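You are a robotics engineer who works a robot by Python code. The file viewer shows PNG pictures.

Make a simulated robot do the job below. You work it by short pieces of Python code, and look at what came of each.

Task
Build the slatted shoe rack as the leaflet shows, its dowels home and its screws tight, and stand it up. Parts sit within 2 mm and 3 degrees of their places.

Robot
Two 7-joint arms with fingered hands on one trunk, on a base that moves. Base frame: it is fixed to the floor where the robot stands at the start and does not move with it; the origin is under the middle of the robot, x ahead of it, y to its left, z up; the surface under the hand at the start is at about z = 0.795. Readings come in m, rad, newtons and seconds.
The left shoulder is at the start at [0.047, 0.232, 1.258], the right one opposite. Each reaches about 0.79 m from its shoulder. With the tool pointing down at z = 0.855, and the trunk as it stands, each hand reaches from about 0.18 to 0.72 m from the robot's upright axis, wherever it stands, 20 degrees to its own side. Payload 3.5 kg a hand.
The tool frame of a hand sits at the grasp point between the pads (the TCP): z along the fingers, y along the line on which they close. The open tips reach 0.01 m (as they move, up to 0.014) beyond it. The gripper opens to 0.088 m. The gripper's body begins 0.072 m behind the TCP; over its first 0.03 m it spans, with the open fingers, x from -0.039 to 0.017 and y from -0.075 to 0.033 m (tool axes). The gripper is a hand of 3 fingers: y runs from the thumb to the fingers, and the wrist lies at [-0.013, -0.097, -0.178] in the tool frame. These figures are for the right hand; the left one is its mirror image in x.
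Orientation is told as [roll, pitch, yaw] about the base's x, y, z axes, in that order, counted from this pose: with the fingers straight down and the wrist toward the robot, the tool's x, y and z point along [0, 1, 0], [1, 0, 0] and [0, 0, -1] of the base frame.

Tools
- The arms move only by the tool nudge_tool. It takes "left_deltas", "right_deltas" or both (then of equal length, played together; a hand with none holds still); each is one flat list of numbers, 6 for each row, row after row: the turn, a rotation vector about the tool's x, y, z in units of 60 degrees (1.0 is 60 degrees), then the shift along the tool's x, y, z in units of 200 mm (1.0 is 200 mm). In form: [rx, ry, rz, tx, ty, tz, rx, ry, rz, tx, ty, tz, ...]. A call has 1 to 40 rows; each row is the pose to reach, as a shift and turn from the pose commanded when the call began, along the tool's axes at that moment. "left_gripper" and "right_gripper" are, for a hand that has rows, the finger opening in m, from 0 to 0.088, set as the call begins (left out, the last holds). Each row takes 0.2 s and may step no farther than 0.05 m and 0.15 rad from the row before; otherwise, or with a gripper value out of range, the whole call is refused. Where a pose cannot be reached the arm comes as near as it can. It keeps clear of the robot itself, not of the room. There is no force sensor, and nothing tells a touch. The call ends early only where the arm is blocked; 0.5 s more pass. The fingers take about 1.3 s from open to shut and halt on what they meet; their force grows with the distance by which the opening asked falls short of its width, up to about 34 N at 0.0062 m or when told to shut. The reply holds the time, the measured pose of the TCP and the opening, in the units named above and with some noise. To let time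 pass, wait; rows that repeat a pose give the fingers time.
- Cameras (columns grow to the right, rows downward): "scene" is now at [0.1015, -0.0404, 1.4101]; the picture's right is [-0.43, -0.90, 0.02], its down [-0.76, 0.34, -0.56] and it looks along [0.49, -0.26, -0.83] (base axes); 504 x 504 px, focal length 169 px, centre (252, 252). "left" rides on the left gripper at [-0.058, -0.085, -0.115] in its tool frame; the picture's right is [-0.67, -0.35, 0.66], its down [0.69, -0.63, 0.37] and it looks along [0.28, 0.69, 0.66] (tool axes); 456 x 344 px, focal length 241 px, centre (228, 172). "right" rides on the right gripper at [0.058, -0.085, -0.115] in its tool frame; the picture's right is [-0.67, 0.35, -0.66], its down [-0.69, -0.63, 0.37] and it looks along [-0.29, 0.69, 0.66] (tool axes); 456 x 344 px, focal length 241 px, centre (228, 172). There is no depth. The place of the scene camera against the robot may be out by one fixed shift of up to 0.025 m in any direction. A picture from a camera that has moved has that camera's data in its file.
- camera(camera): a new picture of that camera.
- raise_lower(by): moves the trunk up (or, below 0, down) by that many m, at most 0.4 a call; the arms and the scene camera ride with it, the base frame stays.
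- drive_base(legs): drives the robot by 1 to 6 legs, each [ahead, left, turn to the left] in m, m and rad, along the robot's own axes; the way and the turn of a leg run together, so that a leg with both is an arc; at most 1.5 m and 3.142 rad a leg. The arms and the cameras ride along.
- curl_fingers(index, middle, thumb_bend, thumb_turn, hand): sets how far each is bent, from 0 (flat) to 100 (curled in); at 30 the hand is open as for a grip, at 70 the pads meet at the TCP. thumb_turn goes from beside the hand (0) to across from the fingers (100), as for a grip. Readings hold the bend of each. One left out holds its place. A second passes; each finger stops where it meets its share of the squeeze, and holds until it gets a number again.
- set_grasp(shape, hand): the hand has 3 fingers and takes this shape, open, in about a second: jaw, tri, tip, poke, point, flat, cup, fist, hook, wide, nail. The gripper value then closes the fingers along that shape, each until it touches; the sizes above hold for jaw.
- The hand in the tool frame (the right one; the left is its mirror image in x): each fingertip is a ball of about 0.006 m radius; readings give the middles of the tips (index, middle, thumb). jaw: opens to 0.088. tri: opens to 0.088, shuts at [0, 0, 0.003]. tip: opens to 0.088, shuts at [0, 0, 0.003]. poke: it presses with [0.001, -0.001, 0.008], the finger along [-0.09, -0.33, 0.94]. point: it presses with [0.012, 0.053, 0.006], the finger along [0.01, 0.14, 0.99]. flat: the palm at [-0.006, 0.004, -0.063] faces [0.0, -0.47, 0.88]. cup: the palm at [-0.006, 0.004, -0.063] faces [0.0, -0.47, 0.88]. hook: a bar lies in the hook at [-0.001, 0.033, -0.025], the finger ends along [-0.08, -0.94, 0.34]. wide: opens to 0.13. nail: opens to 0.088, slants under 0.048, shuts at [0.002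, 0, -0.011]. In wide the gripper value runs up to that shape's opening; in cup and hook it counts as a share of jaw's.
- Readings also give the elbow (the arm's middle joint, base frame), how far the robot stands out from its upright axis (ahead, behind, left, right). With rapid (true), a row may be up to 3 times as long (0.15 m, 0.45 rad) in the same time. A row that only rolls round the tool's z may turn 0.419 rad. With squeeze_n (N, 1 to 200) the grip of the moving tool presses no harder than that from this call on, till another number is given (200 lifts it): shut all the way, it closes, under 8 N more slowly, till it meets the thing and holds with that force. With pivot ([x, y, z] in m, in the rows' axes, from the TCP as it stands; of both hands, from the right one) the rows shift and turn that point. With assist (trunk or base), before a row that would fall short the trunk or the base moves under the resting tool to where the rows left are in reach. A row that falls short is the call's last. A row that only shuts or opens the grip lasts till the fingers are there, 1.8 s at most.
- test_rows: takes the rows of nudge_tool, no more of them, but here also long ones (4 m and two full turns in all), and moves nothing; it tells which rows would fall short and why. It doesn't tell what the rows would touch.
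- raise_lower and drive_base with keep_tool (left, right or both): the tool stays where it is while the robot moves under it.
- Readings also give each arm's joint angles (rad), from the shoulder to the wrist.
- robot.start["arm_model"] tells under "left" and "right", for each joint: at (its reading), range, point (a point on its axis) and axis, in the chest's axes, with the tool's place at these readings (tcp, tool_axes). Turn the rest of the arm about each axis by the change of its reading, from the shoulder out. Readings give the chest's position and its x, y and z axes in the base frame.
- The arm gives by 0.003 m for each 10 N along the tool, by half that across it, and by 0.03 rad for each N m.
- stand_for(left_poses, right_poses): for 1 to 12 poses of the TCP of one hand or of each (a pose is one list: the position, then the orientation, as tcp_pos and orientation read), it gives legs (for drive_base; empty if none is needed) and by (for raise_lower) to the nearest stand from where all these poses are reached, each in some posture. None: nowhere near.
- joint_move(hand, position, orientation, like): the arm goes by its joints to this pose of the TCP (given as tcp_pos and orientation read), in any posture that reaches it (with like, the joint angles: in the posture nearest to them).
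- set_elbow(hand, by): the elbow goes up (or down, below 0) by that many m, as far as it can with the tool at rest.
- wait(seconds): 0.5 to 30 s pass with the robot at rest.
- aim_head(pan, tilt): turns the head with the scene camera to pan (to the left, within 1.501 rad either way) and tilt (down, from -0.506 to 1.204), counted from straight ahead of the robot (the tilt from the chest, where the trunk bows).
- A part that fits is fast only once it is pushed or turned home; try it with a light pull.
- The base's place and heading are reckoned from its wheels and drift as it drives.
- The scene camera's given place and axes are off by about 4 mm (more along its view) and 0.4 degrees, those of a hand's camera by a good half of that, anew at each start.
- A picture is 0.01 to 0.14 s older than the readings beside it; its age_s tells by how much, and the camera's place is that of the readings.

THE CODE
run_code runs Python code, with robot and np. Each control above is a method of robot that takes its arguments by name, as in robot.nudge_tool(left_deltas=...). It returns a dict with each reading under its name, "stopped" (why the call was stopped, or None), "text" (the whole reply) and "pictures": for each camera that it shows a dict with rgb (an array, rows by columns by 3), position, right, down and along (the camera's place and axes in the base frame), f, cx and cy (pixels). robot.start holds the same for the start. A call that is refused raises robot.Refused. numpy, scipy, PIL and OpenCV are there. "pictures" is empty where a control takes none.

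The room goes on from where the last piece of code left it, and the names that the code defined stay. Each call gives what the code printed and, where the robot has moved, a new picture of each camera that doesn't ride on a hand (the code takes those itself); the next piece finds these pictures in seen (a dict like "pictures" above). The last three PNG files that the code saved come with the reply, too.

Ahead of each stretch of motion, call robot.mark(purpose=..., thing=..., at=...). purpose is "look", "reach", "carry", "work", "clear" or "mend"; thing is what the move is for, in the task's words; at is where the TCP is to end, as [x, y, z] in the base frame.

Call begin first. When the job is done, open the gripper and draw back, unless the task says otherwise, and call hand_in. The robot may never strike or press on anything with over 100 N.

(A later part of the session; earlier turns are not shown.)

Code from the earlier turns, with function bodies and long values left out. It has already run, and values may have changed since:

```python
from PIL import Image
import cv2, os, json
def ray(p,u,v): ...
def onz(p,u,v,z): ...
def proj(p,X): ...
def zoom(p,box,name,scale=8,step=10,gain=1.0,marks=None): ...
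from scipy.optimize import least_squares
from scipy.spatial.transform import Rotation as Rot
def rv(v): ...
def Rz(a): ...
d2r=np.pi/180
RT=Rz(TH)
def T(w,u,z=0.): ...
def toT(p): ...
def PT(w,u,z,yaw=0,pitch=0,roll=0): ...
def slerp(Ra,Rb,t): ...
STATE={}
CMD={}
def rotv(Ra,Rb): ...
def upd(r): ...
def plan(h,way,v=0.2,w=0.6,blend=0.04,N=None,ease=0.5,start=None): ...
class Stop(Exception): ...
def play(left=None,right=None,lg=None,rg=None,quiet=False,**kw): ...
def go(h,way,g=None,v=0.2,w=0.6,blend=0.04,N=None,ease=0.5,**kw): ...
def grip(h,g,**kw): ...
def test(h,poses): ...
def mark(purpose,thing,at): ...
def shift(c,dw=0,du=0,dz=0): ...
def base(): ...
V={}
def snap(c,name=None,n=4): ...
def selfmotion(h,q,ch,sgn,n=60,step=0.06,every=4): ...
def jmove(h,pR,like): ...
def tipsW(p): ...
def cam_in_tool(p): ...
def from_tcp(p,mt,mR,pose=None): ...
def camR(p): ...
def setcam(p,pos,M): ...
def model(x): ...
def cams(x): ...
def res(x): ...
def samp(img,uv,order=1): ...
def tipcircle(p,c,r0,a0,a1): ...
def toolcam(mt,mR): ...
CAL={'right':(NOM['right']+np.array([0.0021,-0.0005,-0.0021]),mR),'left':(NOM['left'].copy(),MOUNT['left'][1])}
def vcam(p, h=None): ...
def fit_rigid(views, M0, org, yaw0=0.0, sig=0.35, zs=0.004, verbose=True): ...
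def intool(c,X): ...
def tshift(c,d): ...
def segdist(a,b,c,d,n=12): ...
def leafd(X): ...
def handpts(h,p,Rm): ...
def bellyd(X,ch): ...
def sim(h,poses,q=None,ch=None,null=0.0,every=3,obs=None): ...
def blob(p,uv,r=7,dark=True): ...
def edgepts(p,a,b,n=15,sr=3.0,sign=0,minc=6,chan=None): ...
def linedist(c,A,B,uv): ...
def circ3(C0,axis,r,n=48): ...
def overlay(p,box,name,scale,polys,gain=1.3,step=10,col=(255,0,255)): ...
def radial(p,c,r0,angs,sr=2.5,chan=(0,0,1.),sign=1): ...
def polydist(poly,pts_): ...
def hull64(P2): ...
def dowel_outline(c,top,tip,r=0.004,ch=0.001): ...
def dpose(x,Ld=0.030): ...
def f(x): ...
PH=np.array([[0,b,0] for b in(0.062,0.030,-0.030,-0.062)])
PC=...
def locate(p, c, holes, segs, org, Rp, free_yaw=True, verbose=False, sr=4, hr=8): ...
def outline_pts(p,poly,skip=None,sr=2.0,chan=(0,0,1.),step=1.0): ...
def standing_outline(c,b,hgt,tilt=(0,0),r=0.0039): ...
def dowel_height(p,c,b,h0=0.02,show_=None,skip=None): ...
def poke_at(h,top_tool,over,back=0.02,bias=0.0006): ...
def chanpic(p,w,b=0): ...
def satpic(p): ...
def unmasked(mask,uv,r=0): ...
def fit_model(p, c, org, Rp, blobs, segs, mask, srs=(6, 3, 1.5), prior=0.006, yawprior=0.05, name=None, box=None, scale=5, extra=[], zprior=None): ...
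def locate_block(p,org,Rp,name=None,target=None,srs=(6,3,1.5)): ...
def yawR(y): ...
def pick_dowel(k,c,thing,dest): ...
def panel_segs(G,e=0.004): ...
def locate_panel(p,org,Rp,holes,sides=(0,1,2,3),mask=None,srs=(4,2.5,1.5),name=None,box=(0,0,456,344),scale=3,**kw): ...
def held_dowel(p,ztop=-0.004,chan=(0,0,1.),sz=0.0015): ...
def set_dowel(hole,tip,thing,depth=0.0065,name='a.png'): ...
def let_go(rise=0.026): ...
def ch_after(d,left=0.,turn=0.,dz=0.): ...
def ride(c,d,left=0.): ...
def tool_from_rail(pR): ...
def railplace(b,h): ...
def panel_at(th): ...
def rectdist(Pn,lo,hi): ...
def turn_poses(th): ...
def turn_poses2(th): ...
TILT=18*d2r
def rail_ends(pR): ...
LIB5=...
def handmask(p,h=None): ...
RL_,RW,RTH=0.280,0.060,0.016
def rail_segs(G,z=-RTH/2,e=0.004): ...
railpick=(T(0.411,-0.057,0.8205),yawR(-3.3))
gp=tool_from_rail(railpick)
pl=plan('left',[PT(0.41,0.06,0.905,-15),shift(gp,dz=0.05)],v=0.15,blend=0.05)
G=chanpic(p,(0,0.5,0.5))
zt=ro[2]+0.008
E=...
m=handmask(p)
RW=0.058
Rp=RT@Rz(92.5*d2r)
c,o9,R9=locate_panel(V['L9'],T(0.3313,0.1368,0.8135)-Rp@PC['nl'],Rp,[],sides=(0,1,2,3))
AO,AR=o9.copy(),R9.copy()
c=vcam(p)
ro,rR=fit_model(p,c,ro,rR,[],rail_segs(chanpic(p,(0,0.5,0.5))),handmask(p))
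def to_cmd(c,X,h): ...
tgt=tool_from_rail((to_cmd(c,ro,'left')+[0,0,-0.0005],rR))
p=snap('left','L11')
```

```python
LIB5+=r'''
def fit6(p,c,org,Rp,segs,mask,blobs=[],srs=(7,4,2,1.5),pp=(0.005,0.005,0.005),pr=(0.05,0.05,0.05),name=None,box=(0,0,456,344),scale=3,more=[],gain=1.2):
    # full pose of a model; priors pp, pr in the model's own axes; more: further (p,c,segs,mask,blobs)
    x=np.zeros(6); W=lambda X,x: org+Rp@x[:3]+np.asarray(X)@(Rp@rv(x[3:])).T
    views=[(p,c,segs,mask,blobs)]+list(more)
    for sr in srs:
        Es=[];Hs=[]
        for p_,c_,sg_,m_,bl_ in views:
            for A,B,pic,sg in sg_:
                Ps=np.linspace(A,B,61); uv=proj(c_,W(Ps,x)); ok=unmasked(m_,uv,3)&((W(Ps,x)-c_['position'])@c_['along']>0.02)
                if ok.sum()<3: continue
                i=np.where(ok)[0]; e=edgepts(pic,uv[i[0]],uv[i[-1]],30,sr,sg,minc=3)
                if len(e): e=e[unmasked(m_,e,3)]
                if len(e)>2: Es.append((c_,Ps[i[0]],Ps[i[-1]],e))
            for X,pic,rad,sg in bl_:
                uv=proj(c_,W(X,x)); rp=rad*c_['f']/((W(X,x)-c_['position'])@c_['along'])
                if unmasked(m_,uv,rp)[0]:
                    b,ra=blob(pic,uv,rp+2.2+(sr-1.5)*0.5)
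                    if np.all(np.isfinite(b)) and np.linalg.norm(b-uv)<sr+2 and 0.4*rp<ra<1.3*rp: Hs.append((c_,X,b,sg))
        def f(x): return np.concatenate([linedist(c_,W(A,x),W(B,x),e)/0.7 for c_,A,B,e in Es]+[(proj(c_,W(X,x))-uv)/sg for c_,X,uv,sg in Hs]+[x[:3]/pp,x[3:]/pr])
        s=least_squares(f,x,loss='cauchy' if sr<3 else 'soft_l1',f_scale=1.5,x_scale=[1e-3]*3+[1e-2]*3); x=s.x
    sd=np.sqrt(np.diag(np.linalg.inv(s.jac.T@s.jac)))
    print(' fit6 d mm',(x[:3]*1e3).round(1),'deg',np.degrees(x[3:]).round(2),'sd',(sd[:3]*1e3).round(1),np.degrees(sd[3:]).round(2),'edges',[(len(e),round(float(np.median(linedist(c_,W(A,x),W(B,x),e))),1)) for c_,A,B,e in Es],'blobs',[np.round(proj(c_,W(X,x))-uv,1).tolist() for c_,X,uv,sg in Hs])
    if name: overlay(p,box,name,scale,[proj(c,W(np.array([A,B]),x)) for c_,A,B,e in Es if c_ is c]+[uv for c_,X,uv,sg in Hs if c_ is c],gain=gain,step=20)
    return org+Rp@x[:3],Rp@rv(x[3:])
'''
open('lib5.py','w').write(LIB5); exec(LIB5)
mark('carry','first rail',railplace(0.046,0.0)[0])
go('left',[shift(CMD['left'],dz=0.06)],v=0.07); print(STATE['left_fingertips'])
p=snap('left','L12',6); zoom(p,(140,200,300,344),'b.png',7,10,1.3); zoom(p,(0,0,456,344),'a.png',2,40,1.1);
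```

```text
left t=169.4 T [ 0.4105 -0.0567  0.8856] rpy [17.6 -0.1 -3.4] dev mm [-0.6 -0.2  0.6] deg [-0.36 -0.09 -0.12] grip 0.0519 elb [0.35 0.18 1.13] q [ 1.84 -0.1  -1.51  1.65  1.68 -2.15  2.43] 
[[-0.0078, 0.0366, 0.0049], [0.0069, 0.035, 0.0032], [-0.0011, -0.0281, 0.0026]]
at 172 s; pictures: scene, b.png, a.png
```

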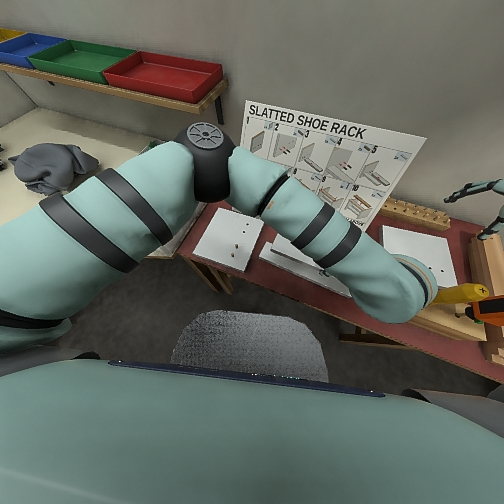

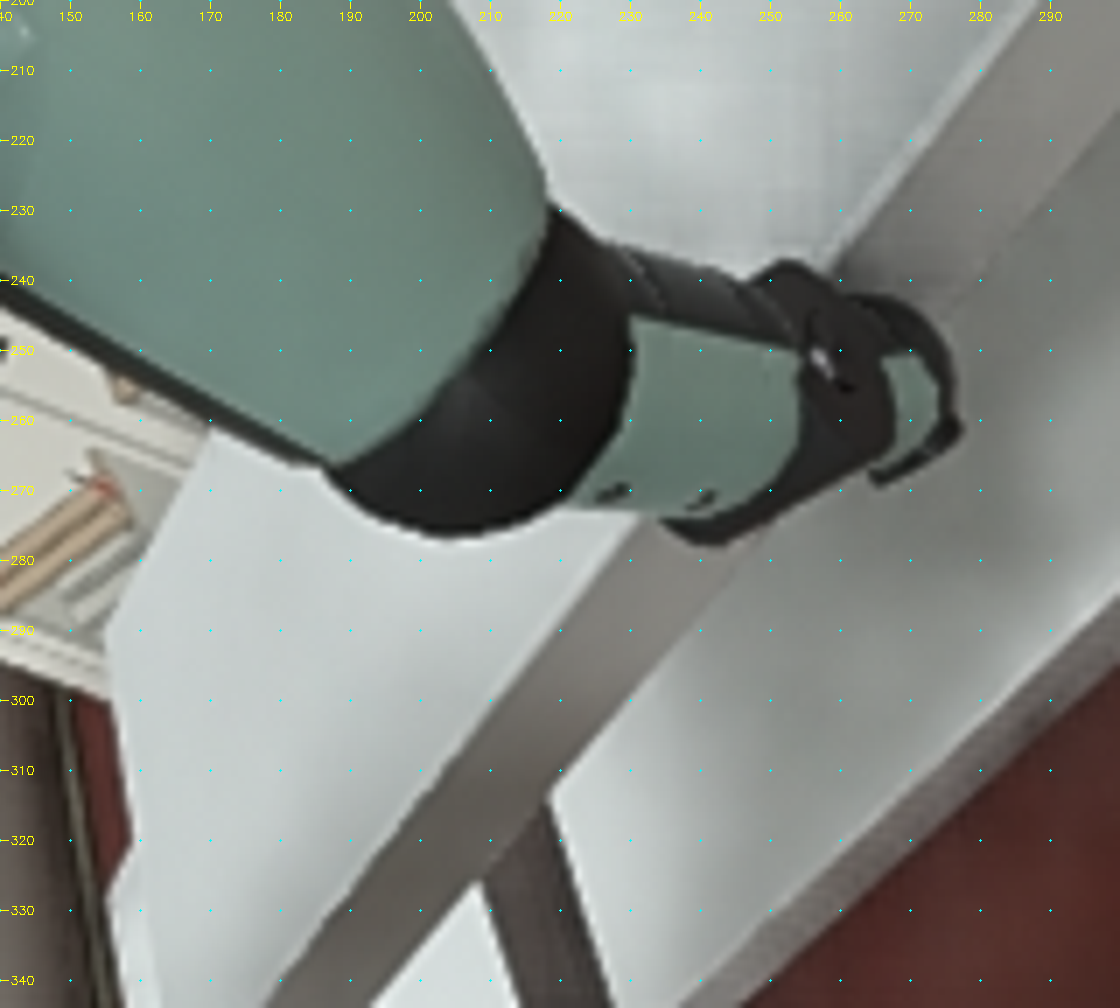

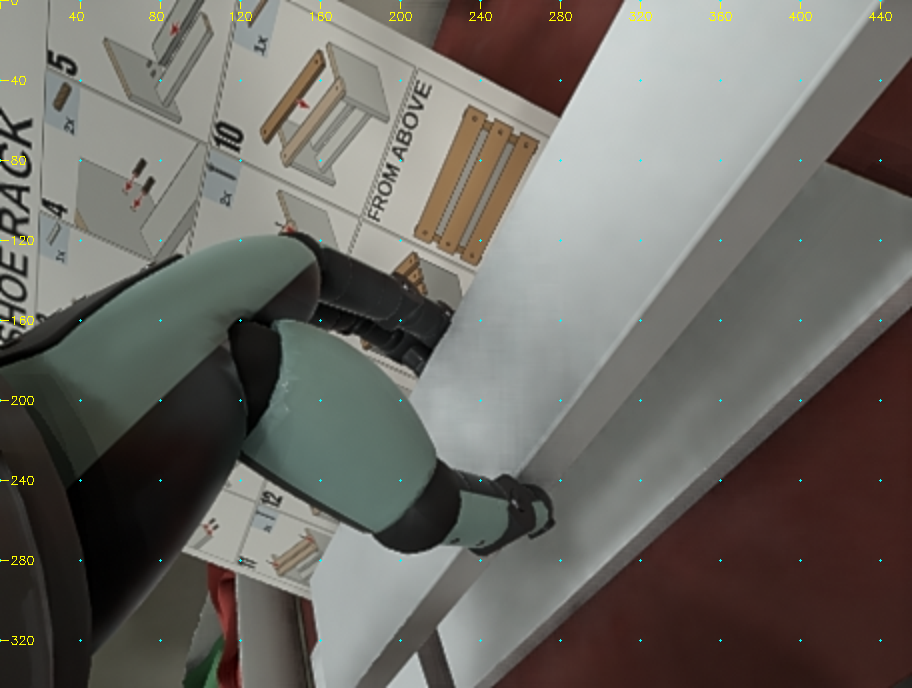

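```python
LIB5+=r'''
RW=0.0583
def rail_hand_segs(G,ch=0.0008):
    a,b,t=RL_/2,RW/2,RTH/2; e=0.004
    return [([-a+e,b-ch,-t],[-0.012,b-ch,-t],G,0),([0.05,b-ch,-t],[a-e,b-ch,-t],G,0),([-a+e,-b,-t+ch],[-0.005,-b,-t+ch],G,0),([0.025,-b,-t+ch],[a-e,-b,-t+ch],G,0),([-a+e,-b,t-ch],[-0.005,-b,t-ch],G,0),([0.025,-b,t-ch],[a-e,-b,t-ch],G,0),([a,-b+e,-t+ch],[a,b-e,-t+ch],G,0)]
def rail_in_hand(p,guess,name=None,**kw):
    tc=toolcam(*CAL[p['cam']]); return fit6(p,tc,guess[0],guess[1],rail_hand_segs(chanpic(p,(0.33,0.33,0.34))),handmask(p),name=name,pp=(0.003,0.002,0.002),pr=(0.025,0.05,0.03),**kw)
def tool_for(obj,inhand): Rt=obj[1]@inhand[1].T; return (obj[0]-Rt@inhand[0],Rt)
'''
open('lib5.py','w').write(LIB5); exec(LIB5)
g0=(np.array([0,0.004,0.003]),rv([0,-TILT,0]))
IH=rail_in_hand(V['L11'],g0); IH=rail_in_hand(V['L12'],IH,'a.png',scale=2); print(IH[0].round(4),np.degrees(rotv(g0[1],IH[1])).round(2))
AO[2]=0.8145
Rup=AR@np.array([[0,0,-1],[0,-1,0],[-1,0,0.]]).T
pp=tool_for(railplace(0.046,0.032),IH); mid=(T(0.425,0.08,0.98),slerp(CMD['left'][1],pp[1],0.55))
pl=plan('left',[mid,shift(pp,dz=0.025,du=-0.01),pp],v=0.12,w=0.45,blend=0.05); sim('left',pl,every=4); test('left',pl)
for a in pl[::3]: print(rail_ends(a))
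```

```text
fit6 d mm [ 1.7 -4.9 -4.5] deg [ 2.1   0.29 -1.4 ] sd [1.2 0.2 0.2] [0.17 0.1  0.09] edges [(30, 0.0), (28, -0.0), (30, -0.0), (30, 0.2), (28, 0.2), (29, -0.2), (28, -0.1)] blobs []
 fit6 d mm [-7.2  0.   0.4] deg [0.22 0.36 0.56] sd [1.1 0.2 0.2] [0.16 0.1  0.09] edges [(23, 0.0), (28, -0.0), (30, -0.1), (30, 0.2), (30, 0.1), (29, -0.1), (20, -0.0)] blobs []
[-0.0039 -0.0007 -0.0025] [ 2.32  0.63 -0.83]
0 [ 0.411 -0.054  0.887] e0.000 [ 1.83 -0.09 -1.5   1.65  1.66 -2.14  2.42] m0.31 elb [0.35 0.19 1.13] {'yellow': 0.134, 'orange': 0.196, 'leaf': 0.119, 'body': 0.077}
4 [ 0.416 -0.004  0.921] e0.000 [ 1.69  0.25 -1.39  2.02  1.46 -1.98  2.45] m0.49 elb [0.36 0.3  1.12] {'yellow': 0.213, 'orange': 0.275, 'leaf': 0.133, 'body': 0.081}
8 [0.422 0.051 0.96 ] e0.000 [ 1.46  0.61 -1.2   2.28  1.24 -1.69  2.3 ] m0.23 elb [0.31 0.41 1.09] {'yellow': 0.308, 'orange': 0.377, 'leaf': 0.147, 'body': 0.113}
12 [0.413 0.104 0.986] e0.000 [ 1.15  0.91 -0.97  2.43  1.08 -1.24  2.11] m0.08 elb [0.23 0.5  1.05] {'yellow': 0.36, 'orange': 0.432, 'leaf': 0.164, 'body': 0.137}
16 [0.39  0.152 1.   ] e0.000 [ 0.78  1.16 -0.76  2.48  0.96 -0.66  1.93] m0.03 elb [0.12 0.54 1.04] {'yellow': 0.409, 'orange': 0.481, 'leaf': 0.186, 'body': 0.146}
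20 [0.378 0.187 0.982] e0.000 [ 0.58  1.29 -0.75  2.42  0.92 -0.23  1.73] m0.10 elb [0.06 0.55 1.05] {'yellow': 0.444, 'orange': 0.516, 'leaf': 0.184, 'body': 0.17}
every row is in reach
left fingertips at the last pose, as now bent (base frame): [[0.449, 0.054, 0.988], [0.45, 0.06, 0.975], [0.387, 0.072, 0.982]]
(array([0.419, 0.087, 0.882]), array([ 0.404, -0.193,  0.887]))
(array([0.421, 0.118, 0.875]), array([ 0.409, -0.154,  0.942]))
(array([0.423, 0.145, 0.869]), array([ 0.415, -0.099,  1.006]))
(array([0.424, 0.163, 0.867]), array([ 0.419, -0.036,  1.063]))
(array([0.415, 0.172, 0.863]), array([0.411, 0.031, 1.105]))
(array([0.398, 0.174, 0.86 ]), array([0.395, 0.101, 1.13 ]))
(array([0.381, 0.176, 0.858]), array([0.377, 0.176, 1.138]))
at 174 s; pictures: scene, a.png
```

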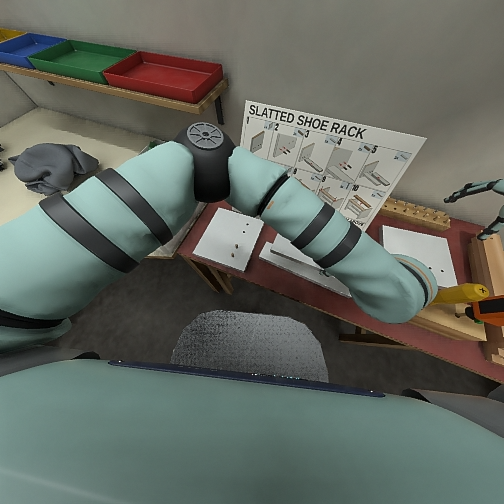

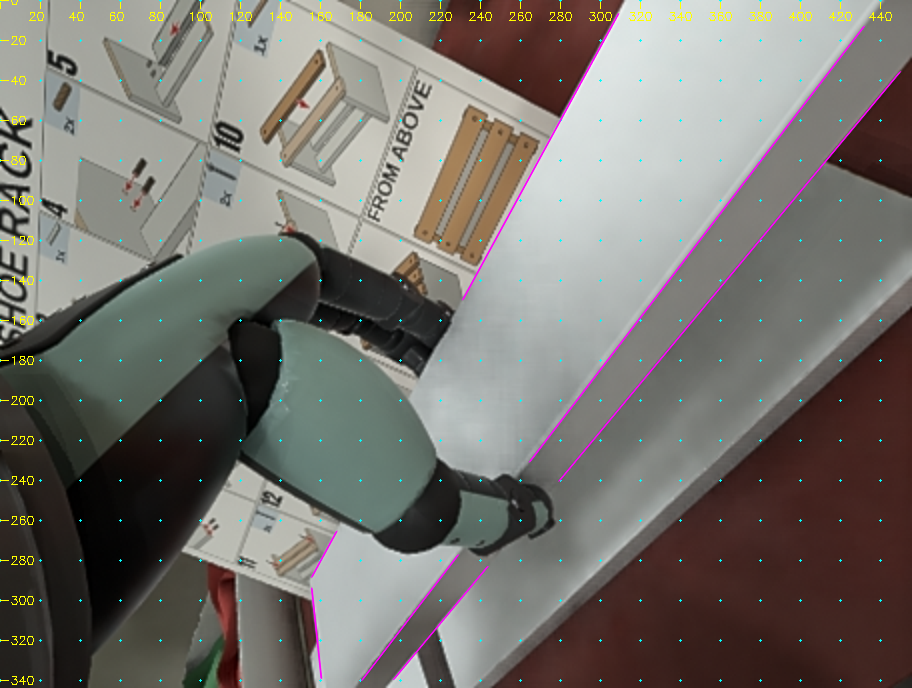

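```python
p=V['L10']; c=vcam(p); nrm=rR[:,1]
def onplane(c,uv,P0,n): o,d=ray(c,*uv); return o+d*((P0-o)@n)/(d@n)
P0=ro-nrm*RW/2
for k,(a,b) in {'top':((300,260),(450,108)),'mid':((330,251),(450,129)),'table':((310,277),(450,146))}.items():
    e=edgepts(p,a,b,sr=4,minc=1.5); X=np.array([onplane(c,uv,P0,nrm) for uv in e]); print(k,len(e),np.median(X[:,2]).round(4),X[:,2].std().round(4))
p=V['L7']; c,o7,R7=locate_panel(p,T(0.3871,0.247,0.8142),RT@Rz(-2*d2r),[2,3]); P0=o7+R7@PC['nl']
e=edgepts(p,(336,305),(432,72),sr=3,minc=1.5,chan=(0,1,0)); X=np.array([onplane(c,uv,P0,R7[:,0]) for uv in e]); print('panel foot',len(e),np.median(X[:,2])-o7[2],X[:,2].std())
p=V['R31']; c,o7,R7=locate_panel(p,T(0.3864,0.2444,0.8143),RT@Rz(-1.8*d2r),[2]); P0=o7+R7@PC['nl']
e=edgepts(p,(127,147),(84,336),sr=3,minc=1.5,chan=(0,1,0)); X=np.array([onplane(c,uv,P0,R7[:,0]) for uv in e]); print('panel foot',len(e),np.median(X[:,2])-o7[2],X[:,2].std())
for RTH,RW in[(0.018,0.0583),(0.018,0.060),(0.019,0.060)]:
    IH=rail_in_hand(V['L12'],g0); print(RTH,RW,IH[0].round(4),np.degrees(rotv(g0[1],IH[1])).round(2))
```

```text
top 15 0.8317 0.0001
mid 15 0.814 0.0001
table 15 0.7985 0.0002
 fit [0.3871 0.247  0.8142] yaw -2.00 sd mm [0.08 0.08 0.12] blobs [[0.2, -0.1], [0.1, -0.1]] edges [(22, 0.2), (24, 0.1), (24, -0.1), (23, 0.1)]
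panel foot 15 -0.017818369571243386 0.0008258388242136859
 fit [0.3864 0.2444 0.8143] yaw -1.78 sd mm [0.1  0.08 0.16] blobs [[-0.2, -0.1]] edges [(24, 0.0), (24, -0.1), (24, 0.2)]
panel foot 15 -0.01790571530747609 0.0014566744738312126
 fit6 d mm [ 2.5 -1.   0.6] deg [-0.13  0.68 -0.84] sd [1.  0.2 0.2] [0.16 0.1  0.08] edges [(24, 0.0), (28, -0.1), (30, -0.1), (30, 0.2), (29, 0.1), (29, -0.1), (26, -0.0)] blobs []
0.018 0.0583 [0.0022 0.003  0.0043] [-0.13  0.68 -0.84]
 fit6 d mm [7.  0.7 2.2] deg [ 0.4   0.68 -0.85] sd [1.1 0.2 0.2] [0.16 0.1  0.08] edges [(24, 0.0), (29, -0.1), (30, -0.1), (30, 0.2), (28, 0.2), (29, -0.1), (26, -0.1)] blobs []
0.018 0.06 [0.006  0.0047 0.0072] [ 0.4   0.68 -0.85]
 fit6 d mm [11.2  2.3  4.3] deg [-0.61  0.68 -0.84] sd [1.1 0.2 0.2] [0.16 0.1  0.08] edges [(23, 0.1), (28, -0.1), (30, -0.1), (30, 0.2), (28, 0.2), (29, -0.1), (25, 0.0)] blobs []
0.019 0.06 [0.0094 0.0063 0.0105] [-0.61  0.68 -0.84]
at 174 s; pictures: none, as the robot has not moved
```

```python
RTH=0.018; RW=0.058; PT_=0.018
LIB5=LIB5.replace('RW=0.0583','RW=0.058').replace('0.280,0.060,0.016','0.280,0.058,0.018'); open('lib5.py','w').write(LIB5)
IH=rail_in_hand(V['L12'],g0)
pp=tool_for(railplace(0.046,0.030),IH); mid=(T(0.425,0.08,0.985),slerp(CMD['left'][1],pp[1],0.55))
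pl=plan('left',[mid,shift(pp,dz=0.028,du=-0.012),pp],v=0.12,w=0.45,blend=0.05)
OBSV=PT(0.46,0.075,0.865,80)
pr=plan('right',[PT(0.525,-0.19,0.92,35),PT(0.50,-0.04,0.89,55),OBSV],v=0.16,blend=0.05)
pr=[CMD['right']]*(len(pl)-len(pr)+4)+pr; pl2=pl+[pl[-1]]*4
def rail_pts(pR): Rr=pR[1]@IH[1]; c_=pR[0]+pR[1]@IH[0]; return [(c_+Rr[:,0]*s,0.03) for s in np.linspace(-0.13,0.13,9)]
print([round(float(min(np.linalg.norm(a-b)-r1-r2 for a,r1 in handpts('left',*L_)+rail_pts(L_) for b,r2 in handpts('right',*R_))),3) for L_,R_ in zip(pl2[::2],pr[::2])])
sim('right',pr,every=5)
play(left=pl2,right=pr,rg=0.013); print(STATE['left_fingertips'])
p=snap('left','L13',5); zoom(p,(0,0,456,344),'a.png',3,20,1.1)
p=snap('right','R36',5); zoom(p,(0,0,300,220),'b.png',4,20,1.2)
```

```text
fit6 d mm [ 1.8 -1.3  0.3] deg [-0.23  0.67 -0.83] sd [1.  0.2 0.2] [0.15 0.1  0.08] edges [(24, 0.1), (28, -0.0), (30, -0.1), (30, 0.2), (30, 0.1), (29, -0.1), (26, -0.0)] blobs []
[0.179, 0.175, 0.164, 0.17, 0.193, 0.224, 0.23, 0.236, 0.24, 0.217, 0.159, 0.095, 0.07]
0 [ 0.58 -0.29  0.98] e0.000 [ 1.77  2.11 -1.81  2.07  1.93 -0.78  0.25] m0.45 elb [ 0.25 -0.47  1.22] {'yellow': 0.099, 'orange': 0.096, 'leaf': 0.11, 'body': 0.324}
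5 [ 0.58 -0.29  0.98] e0.000 [ 1.77  2.11 -1.81  2.07  1.93 -0.78  0.25] m0.45 elb [ 0.25 -0.47  1.22] {'yellow': 0.099, 'orange': 0.096, 'leaf': 0.11, 'body': 0.324}
10 [ 0.577 -0.285  0.977] e0.000 [ 1.76  2.1  -1.81  2.08  1.91 -0.77  0.27] m0.43 elb [ 0.25 -0.47  1.22] {'yellow': 0.096, 'orange': 0.094, 'leaf': 0.105, 'body': 0.32}
15 [ 0.521 -0.163  0.916] e0.000 [ 1.68  1.88 -1.87  2.39  1.2  -0.66  0.95] m0.12 elb [ 0.32 -0.45  1.22] {'yellow': 0.066, 'orange': 0.07, 'leaf': 0.044, 'body': 0.227}
20 [ 0.489 -0.008  0.883] e0.000 [ 1.67  1.34 -1.81  2.32  1.02 -0.7   1.12] m0.19 elb [ 0.44 -0.35  1.2 ] {'yellow': 0.098, 'orange': 0.105, 'leaf': 0.063, 'body': 0.187}
24 [0.46  0.075 0.865] e0.000 [ 1.72  1.04 -1.83  2.17  1.1  -0.58  0.9 ] m0.34 elb [ 0.48 -0.27  1.19] {'yellow': 0.127, 'orange': 0.128, 'leaf': 0.079, 'body': 0.186}
left t=182.3 T [0.3735 0.1909 0.9881] rpy [-72.8  -1.3   2.2] dev mm [-1.2 -0.4  1. ] deg [-0.08 -0.43  0.14] grip 0.0514 elb [0.06 0.56 1.07] q [ 0.65  1.38 -0.82  2.43  1.04 -0.13  1.6 ] 
right t=182.3 T [0.4608 0.0755 0.8626] rpy [ 0.1  0.2 80. ] dev mm [ 0.8  0.5 -2.4] deg [-0.22  0.1  -0.03] grip 0.0124 elb [ 0.48 -0.27  1.19] q [ 1.76  1.04 -1.87  2.19  1.06 -0.57  0.95] 
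[[-0.0073, 0.0354, 0.0045], [0.0076, 0.0354, 0.0028], [0.0004, -0.0292, 0.0037]]
at 182 s; pictures: scene, a.png, b.png
```

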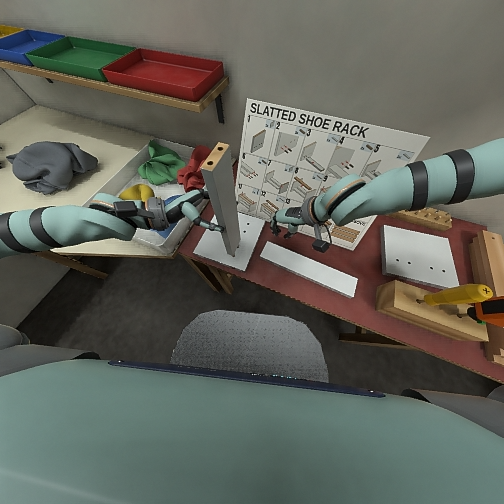

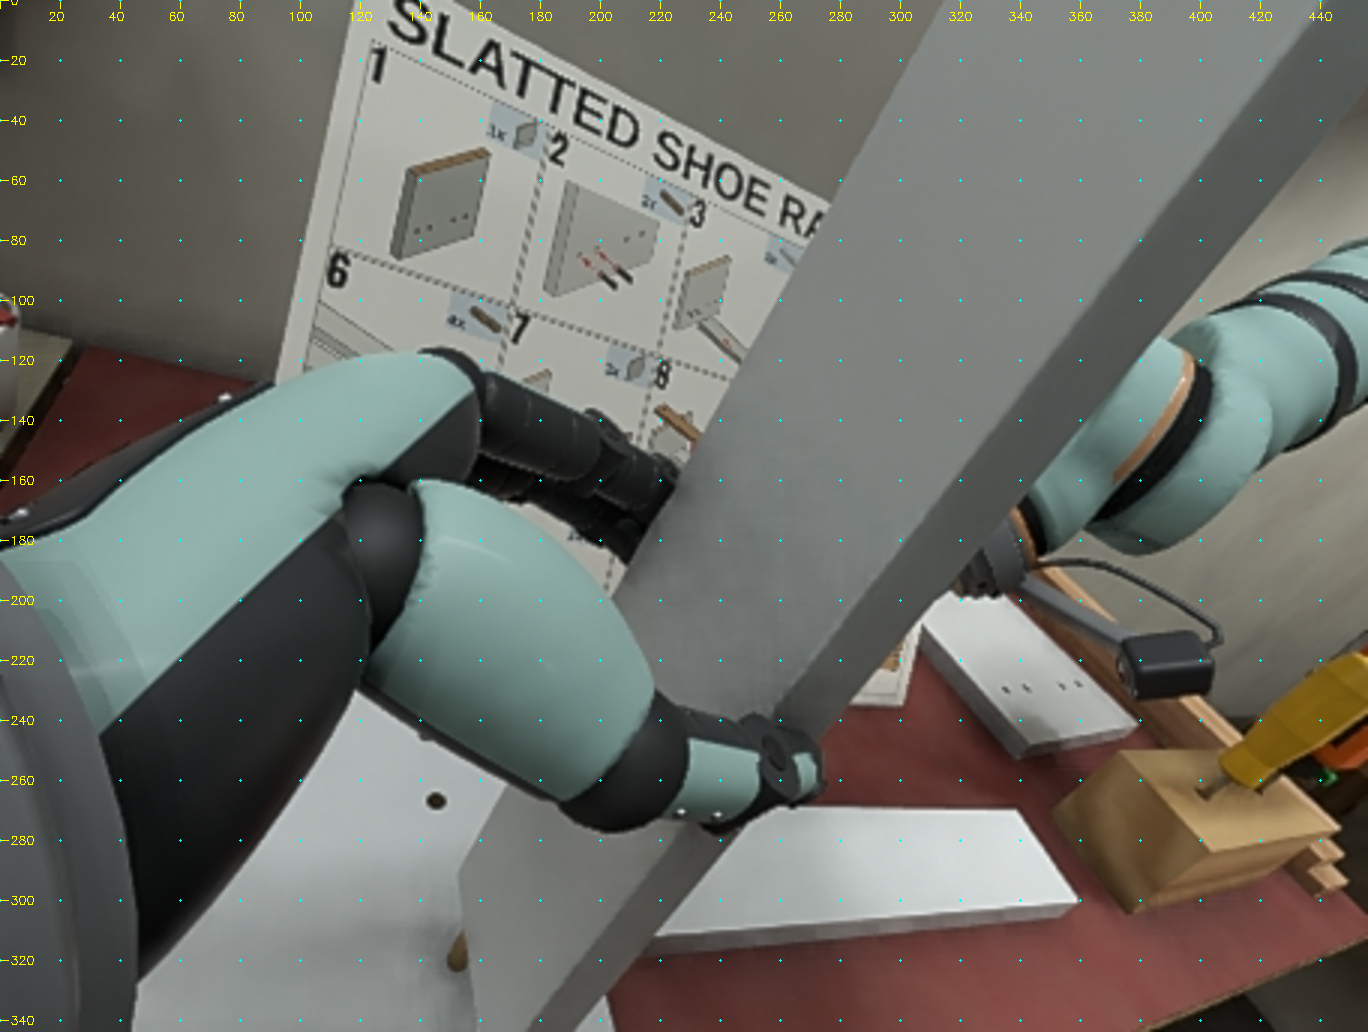

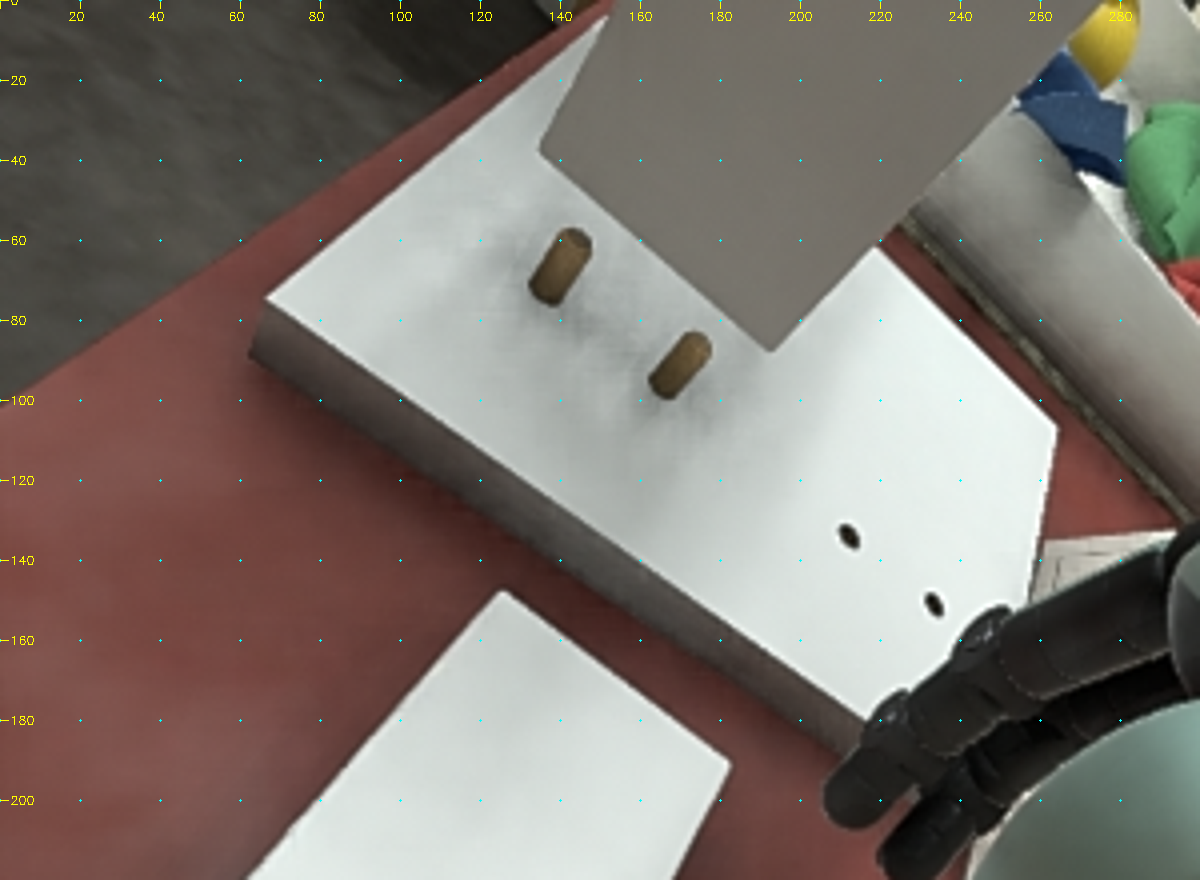

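```python
LIB6=r'''
def polymask(shape,polys,grow=0):
    m=np.zeros(shape[:2],np.uint8)
    for q in polys: cv2.fillConvexPoly(m,np.round(np.clip(hull64(np.asarray(q)),-3000,3000)).astype(np.int32),1)
    if grow: m=cv2.dilate(m,np.ones((2*grow+1,2*grow+1),np.uint8))
    return m>0
def boxproj(c,pose,half,n=12):
    s=np.array([[a,b,d] for a in np.linspace(-1,1,n) for b in(-1,1) for d in(-1,1)])*half; X=pose[0]+s@pose[1].T
    X=X[(X-c['position'])@c['along']>0.03]; return proj(c,X)
RH=np.array([0.14,0.029,0.009])
def box_segs(G,pose,c,half=None,ch=0.0008,xr=None,e=0.004):
    # visible edges of a chamfered box
    half=RH if half is None else half; cl=pose[1].T@(c['position']-pose[0]); out=[]
    for ax in range(3):
        i,j=[k for k in range(3) if k!=ax]
        for si in(-1,1):
            for sj in(-1,1):
                vi=cl[i]*si>half[i]; vj=cl[j]*sj>half[j]
                if not(vi or vj): continue
                A=np.zeros(3); A[i]=si*half[i]; A[j]=sj*half[j]
                if vi and vj: A[i]-=si*ch/2; A[j]-=sj*ch/2
                else:
                    k,sk,m_,sm=(i,si,j,sj) if vi else (j,sj,i,si)   # k: visible face, m_: hidden face
                    if (cl[k]*sk-half[k])>(half[m_]-cl[m_]*sm): A[k]-=sk*ch
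                    else: A[m_]-=sm*ch
                B=A.copy(); lo,hi=-half[ax]+e,half[ax]-e
                if ax==0 and xr is not None: lo,hi=max(lo,xr[0]),min(hi,xr[1])
                if ax!=0 and xr is not None and not(xr[0]-0.005<=A[0]<=xr[1]+0.005): continue
                A[ax]=lo; B[ax]=hi; out.append((A,B,G,0))
    return out
'''
open('lib6.py','w').write(LIB6); exec(LIB6)
def rail_vs_panel(pL,pR,b,IH,free_holes,show_=True,other=[]):
    cLx=vcam(pL); cRx=vcam(pR)
    IH=rail_in_hand(pL,IH); rail=(cLx['tool'][0]+cLx['tool'][1]@IH[0],cLx['tool'][1]@IH[1])
    mR_=handmask(pR)|polymask(pR['rgb'].shape,[boxproj(cRx,r_,RH) for r_ in [rail]+other],5)
    _,oR,RR=locate_panel(pR,AO,AR,free_holes,sides=(0,1,2,3),mask=mR_,srs=(7,4,2,1.5))
    mL_=handmask(pL)|polymask(pL['rgb'].shape,[boxproj(cLx,r_,RH) for r_ in [rail]+other],2)
    return cLx,cRx,IH,rail,oR,RR,mL_
cLx,cRx,IH,rail,oR,RR,mL_=rail_vs_panel(V['L13'],V['R36'],0.046,IH,[2,3]); print(IH[0].round(4))
h3=blob(V['L13'],(145.3,267),5.5)[0]; print('h3 pred-obs',proj(cLx,oR+RR@PH[2])-h3)
overlay(V['L13'],(110,230,230,344),'a.png',8,[standing_outline(cLx,oR+RR@PH[1],0.0174),proj(cLx,circ3(oR+RR@PH[2],[0,0,1],0.004)),proj(cLx,oR+np.array([PC['nl'],PC['nr']])@RR.T)])
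G=chanpic(V['R36'],(0.33,0.33,0.34))
railR=fit6(V['R36'],cRx,rail[0]+rail[1][:,0]*0.14,rail[1],[(A-[0.14,0,0],B-[0.14,0,0],g,s_) for A,B,g,s_ in box_segs(G,rail,cRx,xr=(0.02,0.14))],handmask(V['R36']),pp=(0.003,0.004,0.003),pr=(0.01,0.01,0.01),name='b.png',box=(100,0,300,120),scale=5)
def relp(X): return (RR.T@(X-oR)*1e3).round(1)
print('foot by left',relp(rail[0]+rail[1][:,0]*0.14),'by right',relp(railR[0]),'rot',np.degrees(RR.T@Rot.from_matrix(rail[1]@(RR@AR.T@Rup).T).as_rotvec()).round(2),np.degrees(RR.T@Rot.from_matrix(railR[1]@(RR@AR.T@Rup).T).as_rotvec()).round(2))
```

```text
fit6 d mm [ 1.3  0.2 -0.4] deg [ 0.73  0.74 -0.09] sd [1.  0.2 0.2] [0.16 0.1  0.08] edges [(30, -0.1), (30, -0.1), (30, -0.1), (30, 0.2), (27, 0.2), (30, -0.0), (30, 0.0)] blobs []
 fit [0.4255 0.1907 0.8123] yaw 92.09 sd mm [0.1  0.18 0.17] blobs [[-0.2, -0.0], [0.0, 0.1]] edges [(24, 0.0), (24, 0.0), (24, 0.0), (24, -0.0)]
[0.003  0.0029 0.0039]
h3 pred-obs [ 0.73160494 -1.57321019]
 fit6 d mm [-1.5  1.8 -0.9] deg [-0.07  0.07 -0.25] sd [0.4 0.1 0.6] [0.45 0.55 0.2 ] edges [(29, 0.0), (29, 0.1), (30, -0.0)] blobs []
foot by left [ 0.8 48.3 31.9] by right [ 1.7 46.5 33.4] rot [-0.25 -0.59 -0.37] [ 0.   -0.66 -0.3 ]
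at 182 s; pictures: a.png, b.png
```

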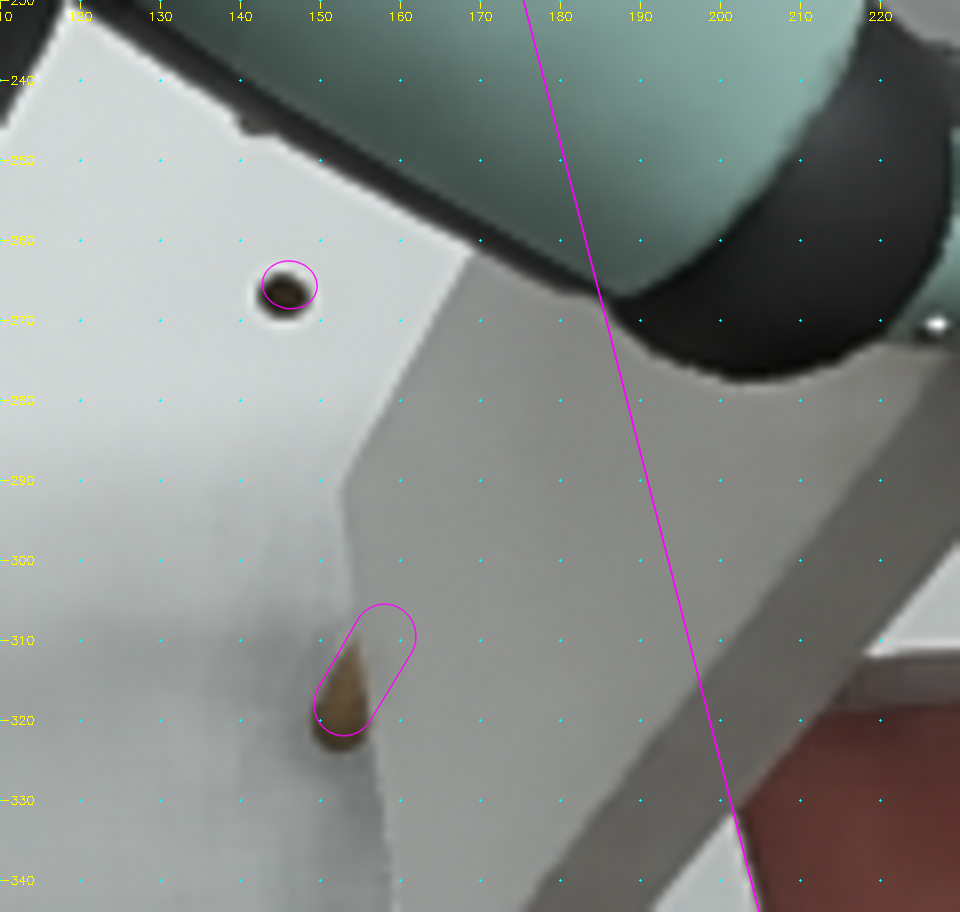

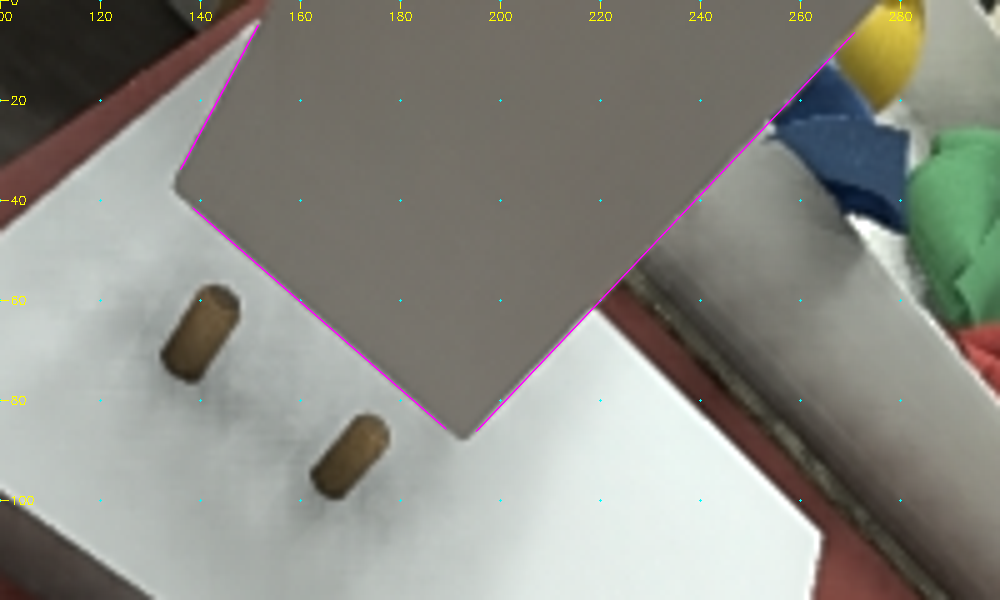

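```python
def foot_pose(pL,pR,IH,free_holes,regs,other=[],name=None):
    cLx,cRx,IH,rail,oR,RR,mL_=rail_vs_panel(pL,pR,0,IH,free_holes,other=other)
    G=chanpic(pR,(0.33,0.33,0.34)); mm=handmask(pR)|(polymask(pR['rgb'].shape,[boxproj(cRx,r_,RH) for r_ in other],3) if other else False)
    railR=fit6(pR,cRx,rail[0]+rail[1][:,0]*0.14,rail[1],[(A-[0.14,0,0],B-[0.14,0,0],g,s_) for A,B,g,s_ in box_segs(G,rail,cRx,xr=(0.02,0.14))],mm,pp=(0.003,0.004,0.003),pr=(0.01,0.01,0.01),name=name,box=(80,0,300,160),scale=5)
    fL=rail[0]+rail[1][:,0]*0.14; d=np.zeros(3)
    if regs:
        ds=[]
        for i in regs:
            X=oR+RR@PH[i]; uv=blob(pL,proj(cLx,X),6.5)[0]; ds.append(X-onz(cLx,*uv,X[2]+0.0015))
        d=np.mean(ds,0)
    A=np.zeros((3,3));bb=np.zeros(3)
    for o_,X,w_ in((cLx['position']+d,fL+d,1 if regs else 0.1),(cRx['position'],railR[0],1)):
        n=(X-o_)/np.linalg.norm(X-o_); M=(np.eye(3)-np.outer(n,n))*w_+np.outer(n,n)*0.06; A+=M; bb+=M@X
    F=np.linalg.solve(A,bb); rp=lambda X:(RR.T@(X-oR)*1e3).round(1)
    err=Rot.from_matrix(railR[1]@(RR@AR.T@Rup).T).as_rotvec()
    print('foot L',rp(fL+d),'R',rp(railR[0]),'joint',rp(F),'lean deg',np.degrees(RR.T@err).round(2))
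    return IH,RR.T@(F-oR),err,RR,(oR,RR)
def move_foot(F,err,RR,IH,target,k=1.0):
    c0=CMD['left']; foot=c0[0]+c0[1]@(IH[0]+IH[1][:,0]*0.14); M=rv(-err*k)
    return (foot+RR@(np.array(target)-F)+M@(c0[0]-foot),M@c0[1])
IH,F,err,RR,_=foot_pose(V['L13'],V['R36'],IH,[2,3],[2])
go('left',[move_foot(F,err,RR,IH,[0,0.046,0.020])],v=0.03)
pL=snap('left','L14',5); pR=snap('right','R37',5)
IH,F,err,RR,_=foot_pose(pL,pR,IH,[2,3],[2],name='a.png')
```

```text
fit6 d mm [ 0. -0. -0.] deg [ 0.01 -0.    0.  ] sd [1.  0.2 0.2] [0.16 0.1  0.08] edges [(30, 0.0), (30, -0.1), (30, -0.1), (30, 0.1), (27, 0.2), (30, -0.1), (30, 0.0)] blobs []
 fit [0.4255 0.1907 0.8123] yaw 92.09 sd mm [0.1  0.18 0.17] blobs [[-0.2, -0.0], [0.0, 0.1]] edges [(24, 0.0), (24, 0.0), (24, 0.0), (24, -0.0)]
 fit6 d mm [-1.5  1.8 -0.9] deg [-0.11  0.1  -0.3 ] sd [0.4 0.2 0.6] [0.46 0.56 0.21] edges [(29, -0.0), (29, 0.1), (30, -0.0)] blobs []
foot L [-0.8 45.3 30.3] R [ 1.7 46.5 33.4] joint [ 0.7 46.6 33.7] lean deg [ 0.05 -0.69 -0.27]
left t=183.8 T [0.3737 0.192  0.9736] rpy [-73.4  -1.3   2.2] dev mm [-1.4 -0.3  0.2] deg [-0.02 -0.39 -0.14] grip 0.0514 elb [0.07 0.56 1.06] q [ 0.64  1.36 -0.86  2.4   1.02 -0.09  1.56] 
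 fit6 d mm [-0.5 -0.1  0.3] deg [-0.5  -0.2  -1.28] sd [1.  0.2 0.2] [0.16 0.1  0.08] edges [(30, -0.0), (30, -0.1), (30, -0.0), (30, 0.2), (29, 0.1), (29, -0.1), (30, 0.1)] blobs []
 fit [0.4253 0.1906 0.8124] yaw 92.12 sd mm [0.1  0.18 0.17] blobs [[-0.2, -0.0], [-0.0, 0.1]] edges [(24, -0.0), (24, 0.0), (24, 0.1), (24, -0.0)]
 fit6 d mm [-1.3  1.4 -0.7] deg [ 0.04  0.38 -0.12] sd [0.5 0.2 0.6] [0.45 0.68 0.18] edges [(28, -0.0), (30, 0.1), (29, -0.0)] blobs []
foot L [-1.8 48.5 16.3] R [ 0.5 49.6 19.1] joint [-0.4 49.6 19.4] lean deg [ 1.04 -0.21  0.03]
at 184 s; pictures: scene, a.png
```

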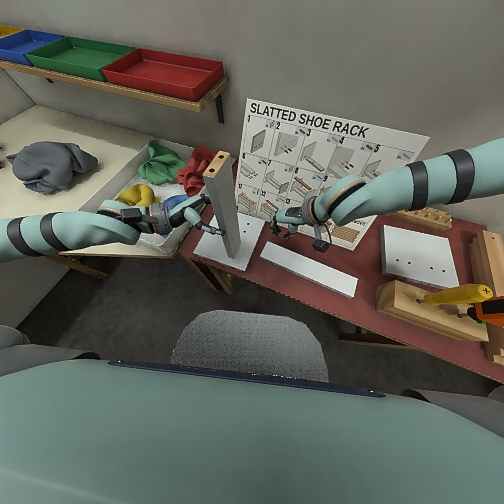

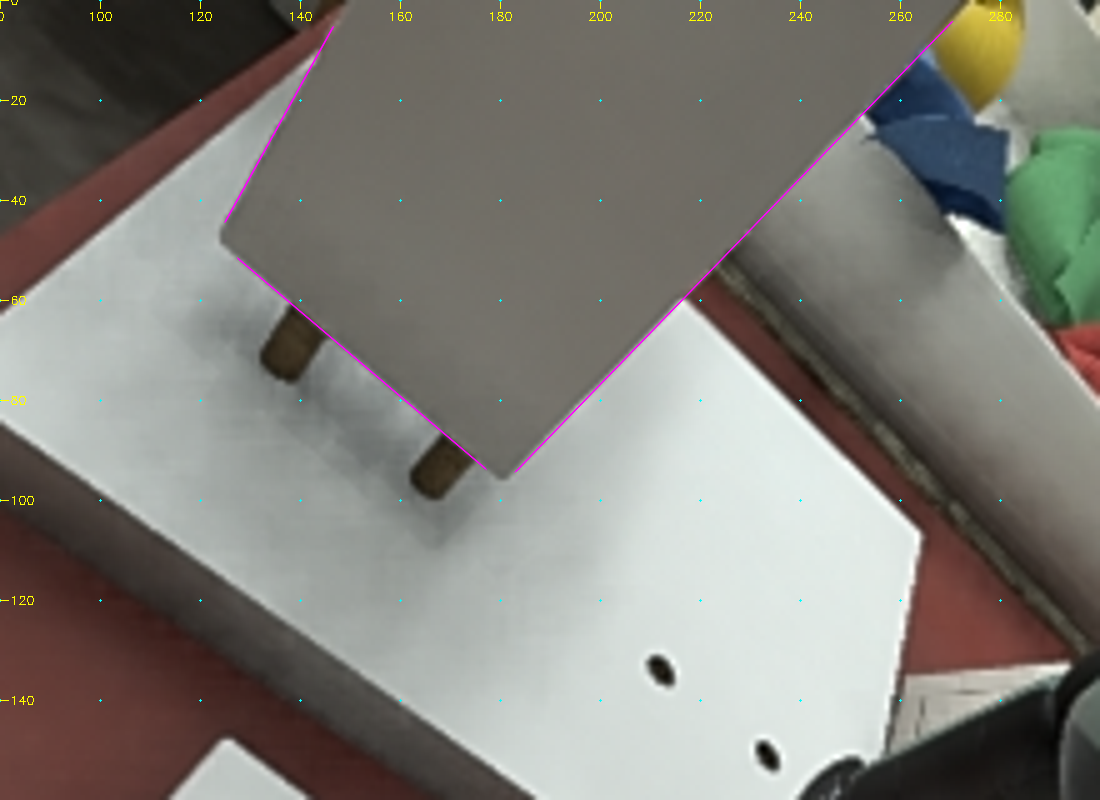

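```python
print(STATE['left_fingertips'])
r=upd(robot.wait(seconds=1.0)); print(STATE['left_fingertips'])
pL=snap('left','L15',4); pR=snap('right','R38',4)
IH,F,err,RR,_=foot_pose(pL,pR,IH,[2,3],[2])
```

```text
[[-0.0073, 0.0354, 0.0045], [0.0076, 0.0354, 0.0028], [-0.0007, -0.0289, 0.0027]]
[[-0.0073, 0.0354, 0.0045], [0.0076, 0.0354, 0.0028], [-0.0004, -0.0286, 0.003]]
 fit6 d mm [ 0.1  0.1 -0.3] deg [0.57 0.35 1.29] sd [1.  0.2 0.2] [0.16 0.1  0.08] edges [(29, -0.0), (30, -0.0), (30, -0.1), (30, 0.2), (29, 0.2), (29, -0.1), (27, -0.0)] blobs []
 fit [0.4254 0.1906 0.8124] yaw 92.11 sd mm [0.1  0.18 0.17] blobs [[-0.2, -0.0], [-0.0, 0.1]] edges [(24, 0.0), (24, 0.0), (24, 0.1), (24, -0.1)]
 fit6 d mm [-0.2  1.3 -1.2] deg [-0.11  0.14 -0.3 ] sd [0.5 0.2 0.6] [0.46 0.54 0.17] edges [(30, 0.0), (30, 0.1), (28, 0.0)] blobs []
foot L [-0.5 45.1 16.7] R [ 1.5 45.8 18.4] joint [ 0.6 45.9 18.9] lean deg [-0.07 -0.33 -0.38]
at 185 s; pictures: scene
```

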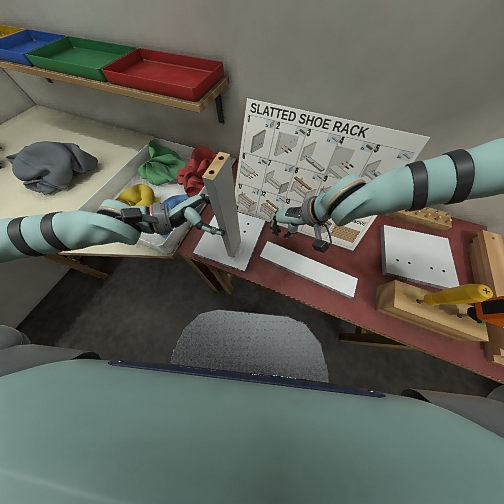

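```python
def foot_px(p):
    e=edgepts(p,(133,33),(148,6),8,6); e2=edgepts(p,(135,53),(175,88),8,5); return np.round(e.mean(0),1),np.round(e2.mean(0),1)
for i in range(8):
    r=upd(robot.wait(seconds=0.5)); p=snap('right',n=1); print(STATE['clock'],foot_px(p),STATE['left_fingertips'])
```

```text
185.3 (array([141. ,  19.4]), array([155. ,  74.6])) [[-0.0073, 0.0354, 0.0045], [0.0076, 0.0354, 0.0028], [-0.0004, -0.0286, 0.003]]
185.8 (array([141. ,  19.4]), array([155. ,  74.6])) [[-0.0073, 0.0354, 0.0045], [0.0076, 0.0354, 0.0028], [-0.0004, -0.0286, 0.003]]
186.3 (array([140.2,  19. ]), array([155. ,  74.6])) [[-0.0073, 0.0354, 0.0045], [0.0076, 0.0354, 0.0028], [-0.0004, -0.0286, 0.003]]
186.8 (array([140.2,  19. ]), array([155. ,  74.6])) [[-0.0073, 0.0354, 0.0045], [0.0076, 0.0354, 0.0028], [-0.0004, -0.0286, 0.003]]
187.3 (array([140.2,  19. ]), array([155. ,  74.6])) [[-0.0073, 0.0354, 0.0045], [0.0076, 0.0354, 0.0028], [-0.0004, -0.0286, 0.003]]
187.8 (array([140.2,  18.9]), array([155. ,  74.6])) [[-0.0073, 0.0354, 0.0045], [0.0076, 0.0354, 0.0028], [-0.0004, -0.0286, 0.003]]
188.3 (array([140.2,  18.9]), array([155. ,  74.6])) [[-0.0073, 0.0354, 0.0045], [0.0076, 0.0354, 0.0028], [-0.0004, -0.0286, 0.003]]
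188.8 (array([140.2,  19. ]), array([155. ,  74.6])) [[-0.0073, 0.0354, 0.0045], [0.0076, 0.0354, 0.0028], [-0.0004, -0.0286, 0.003]]
at 189 s; pictures: scene
```

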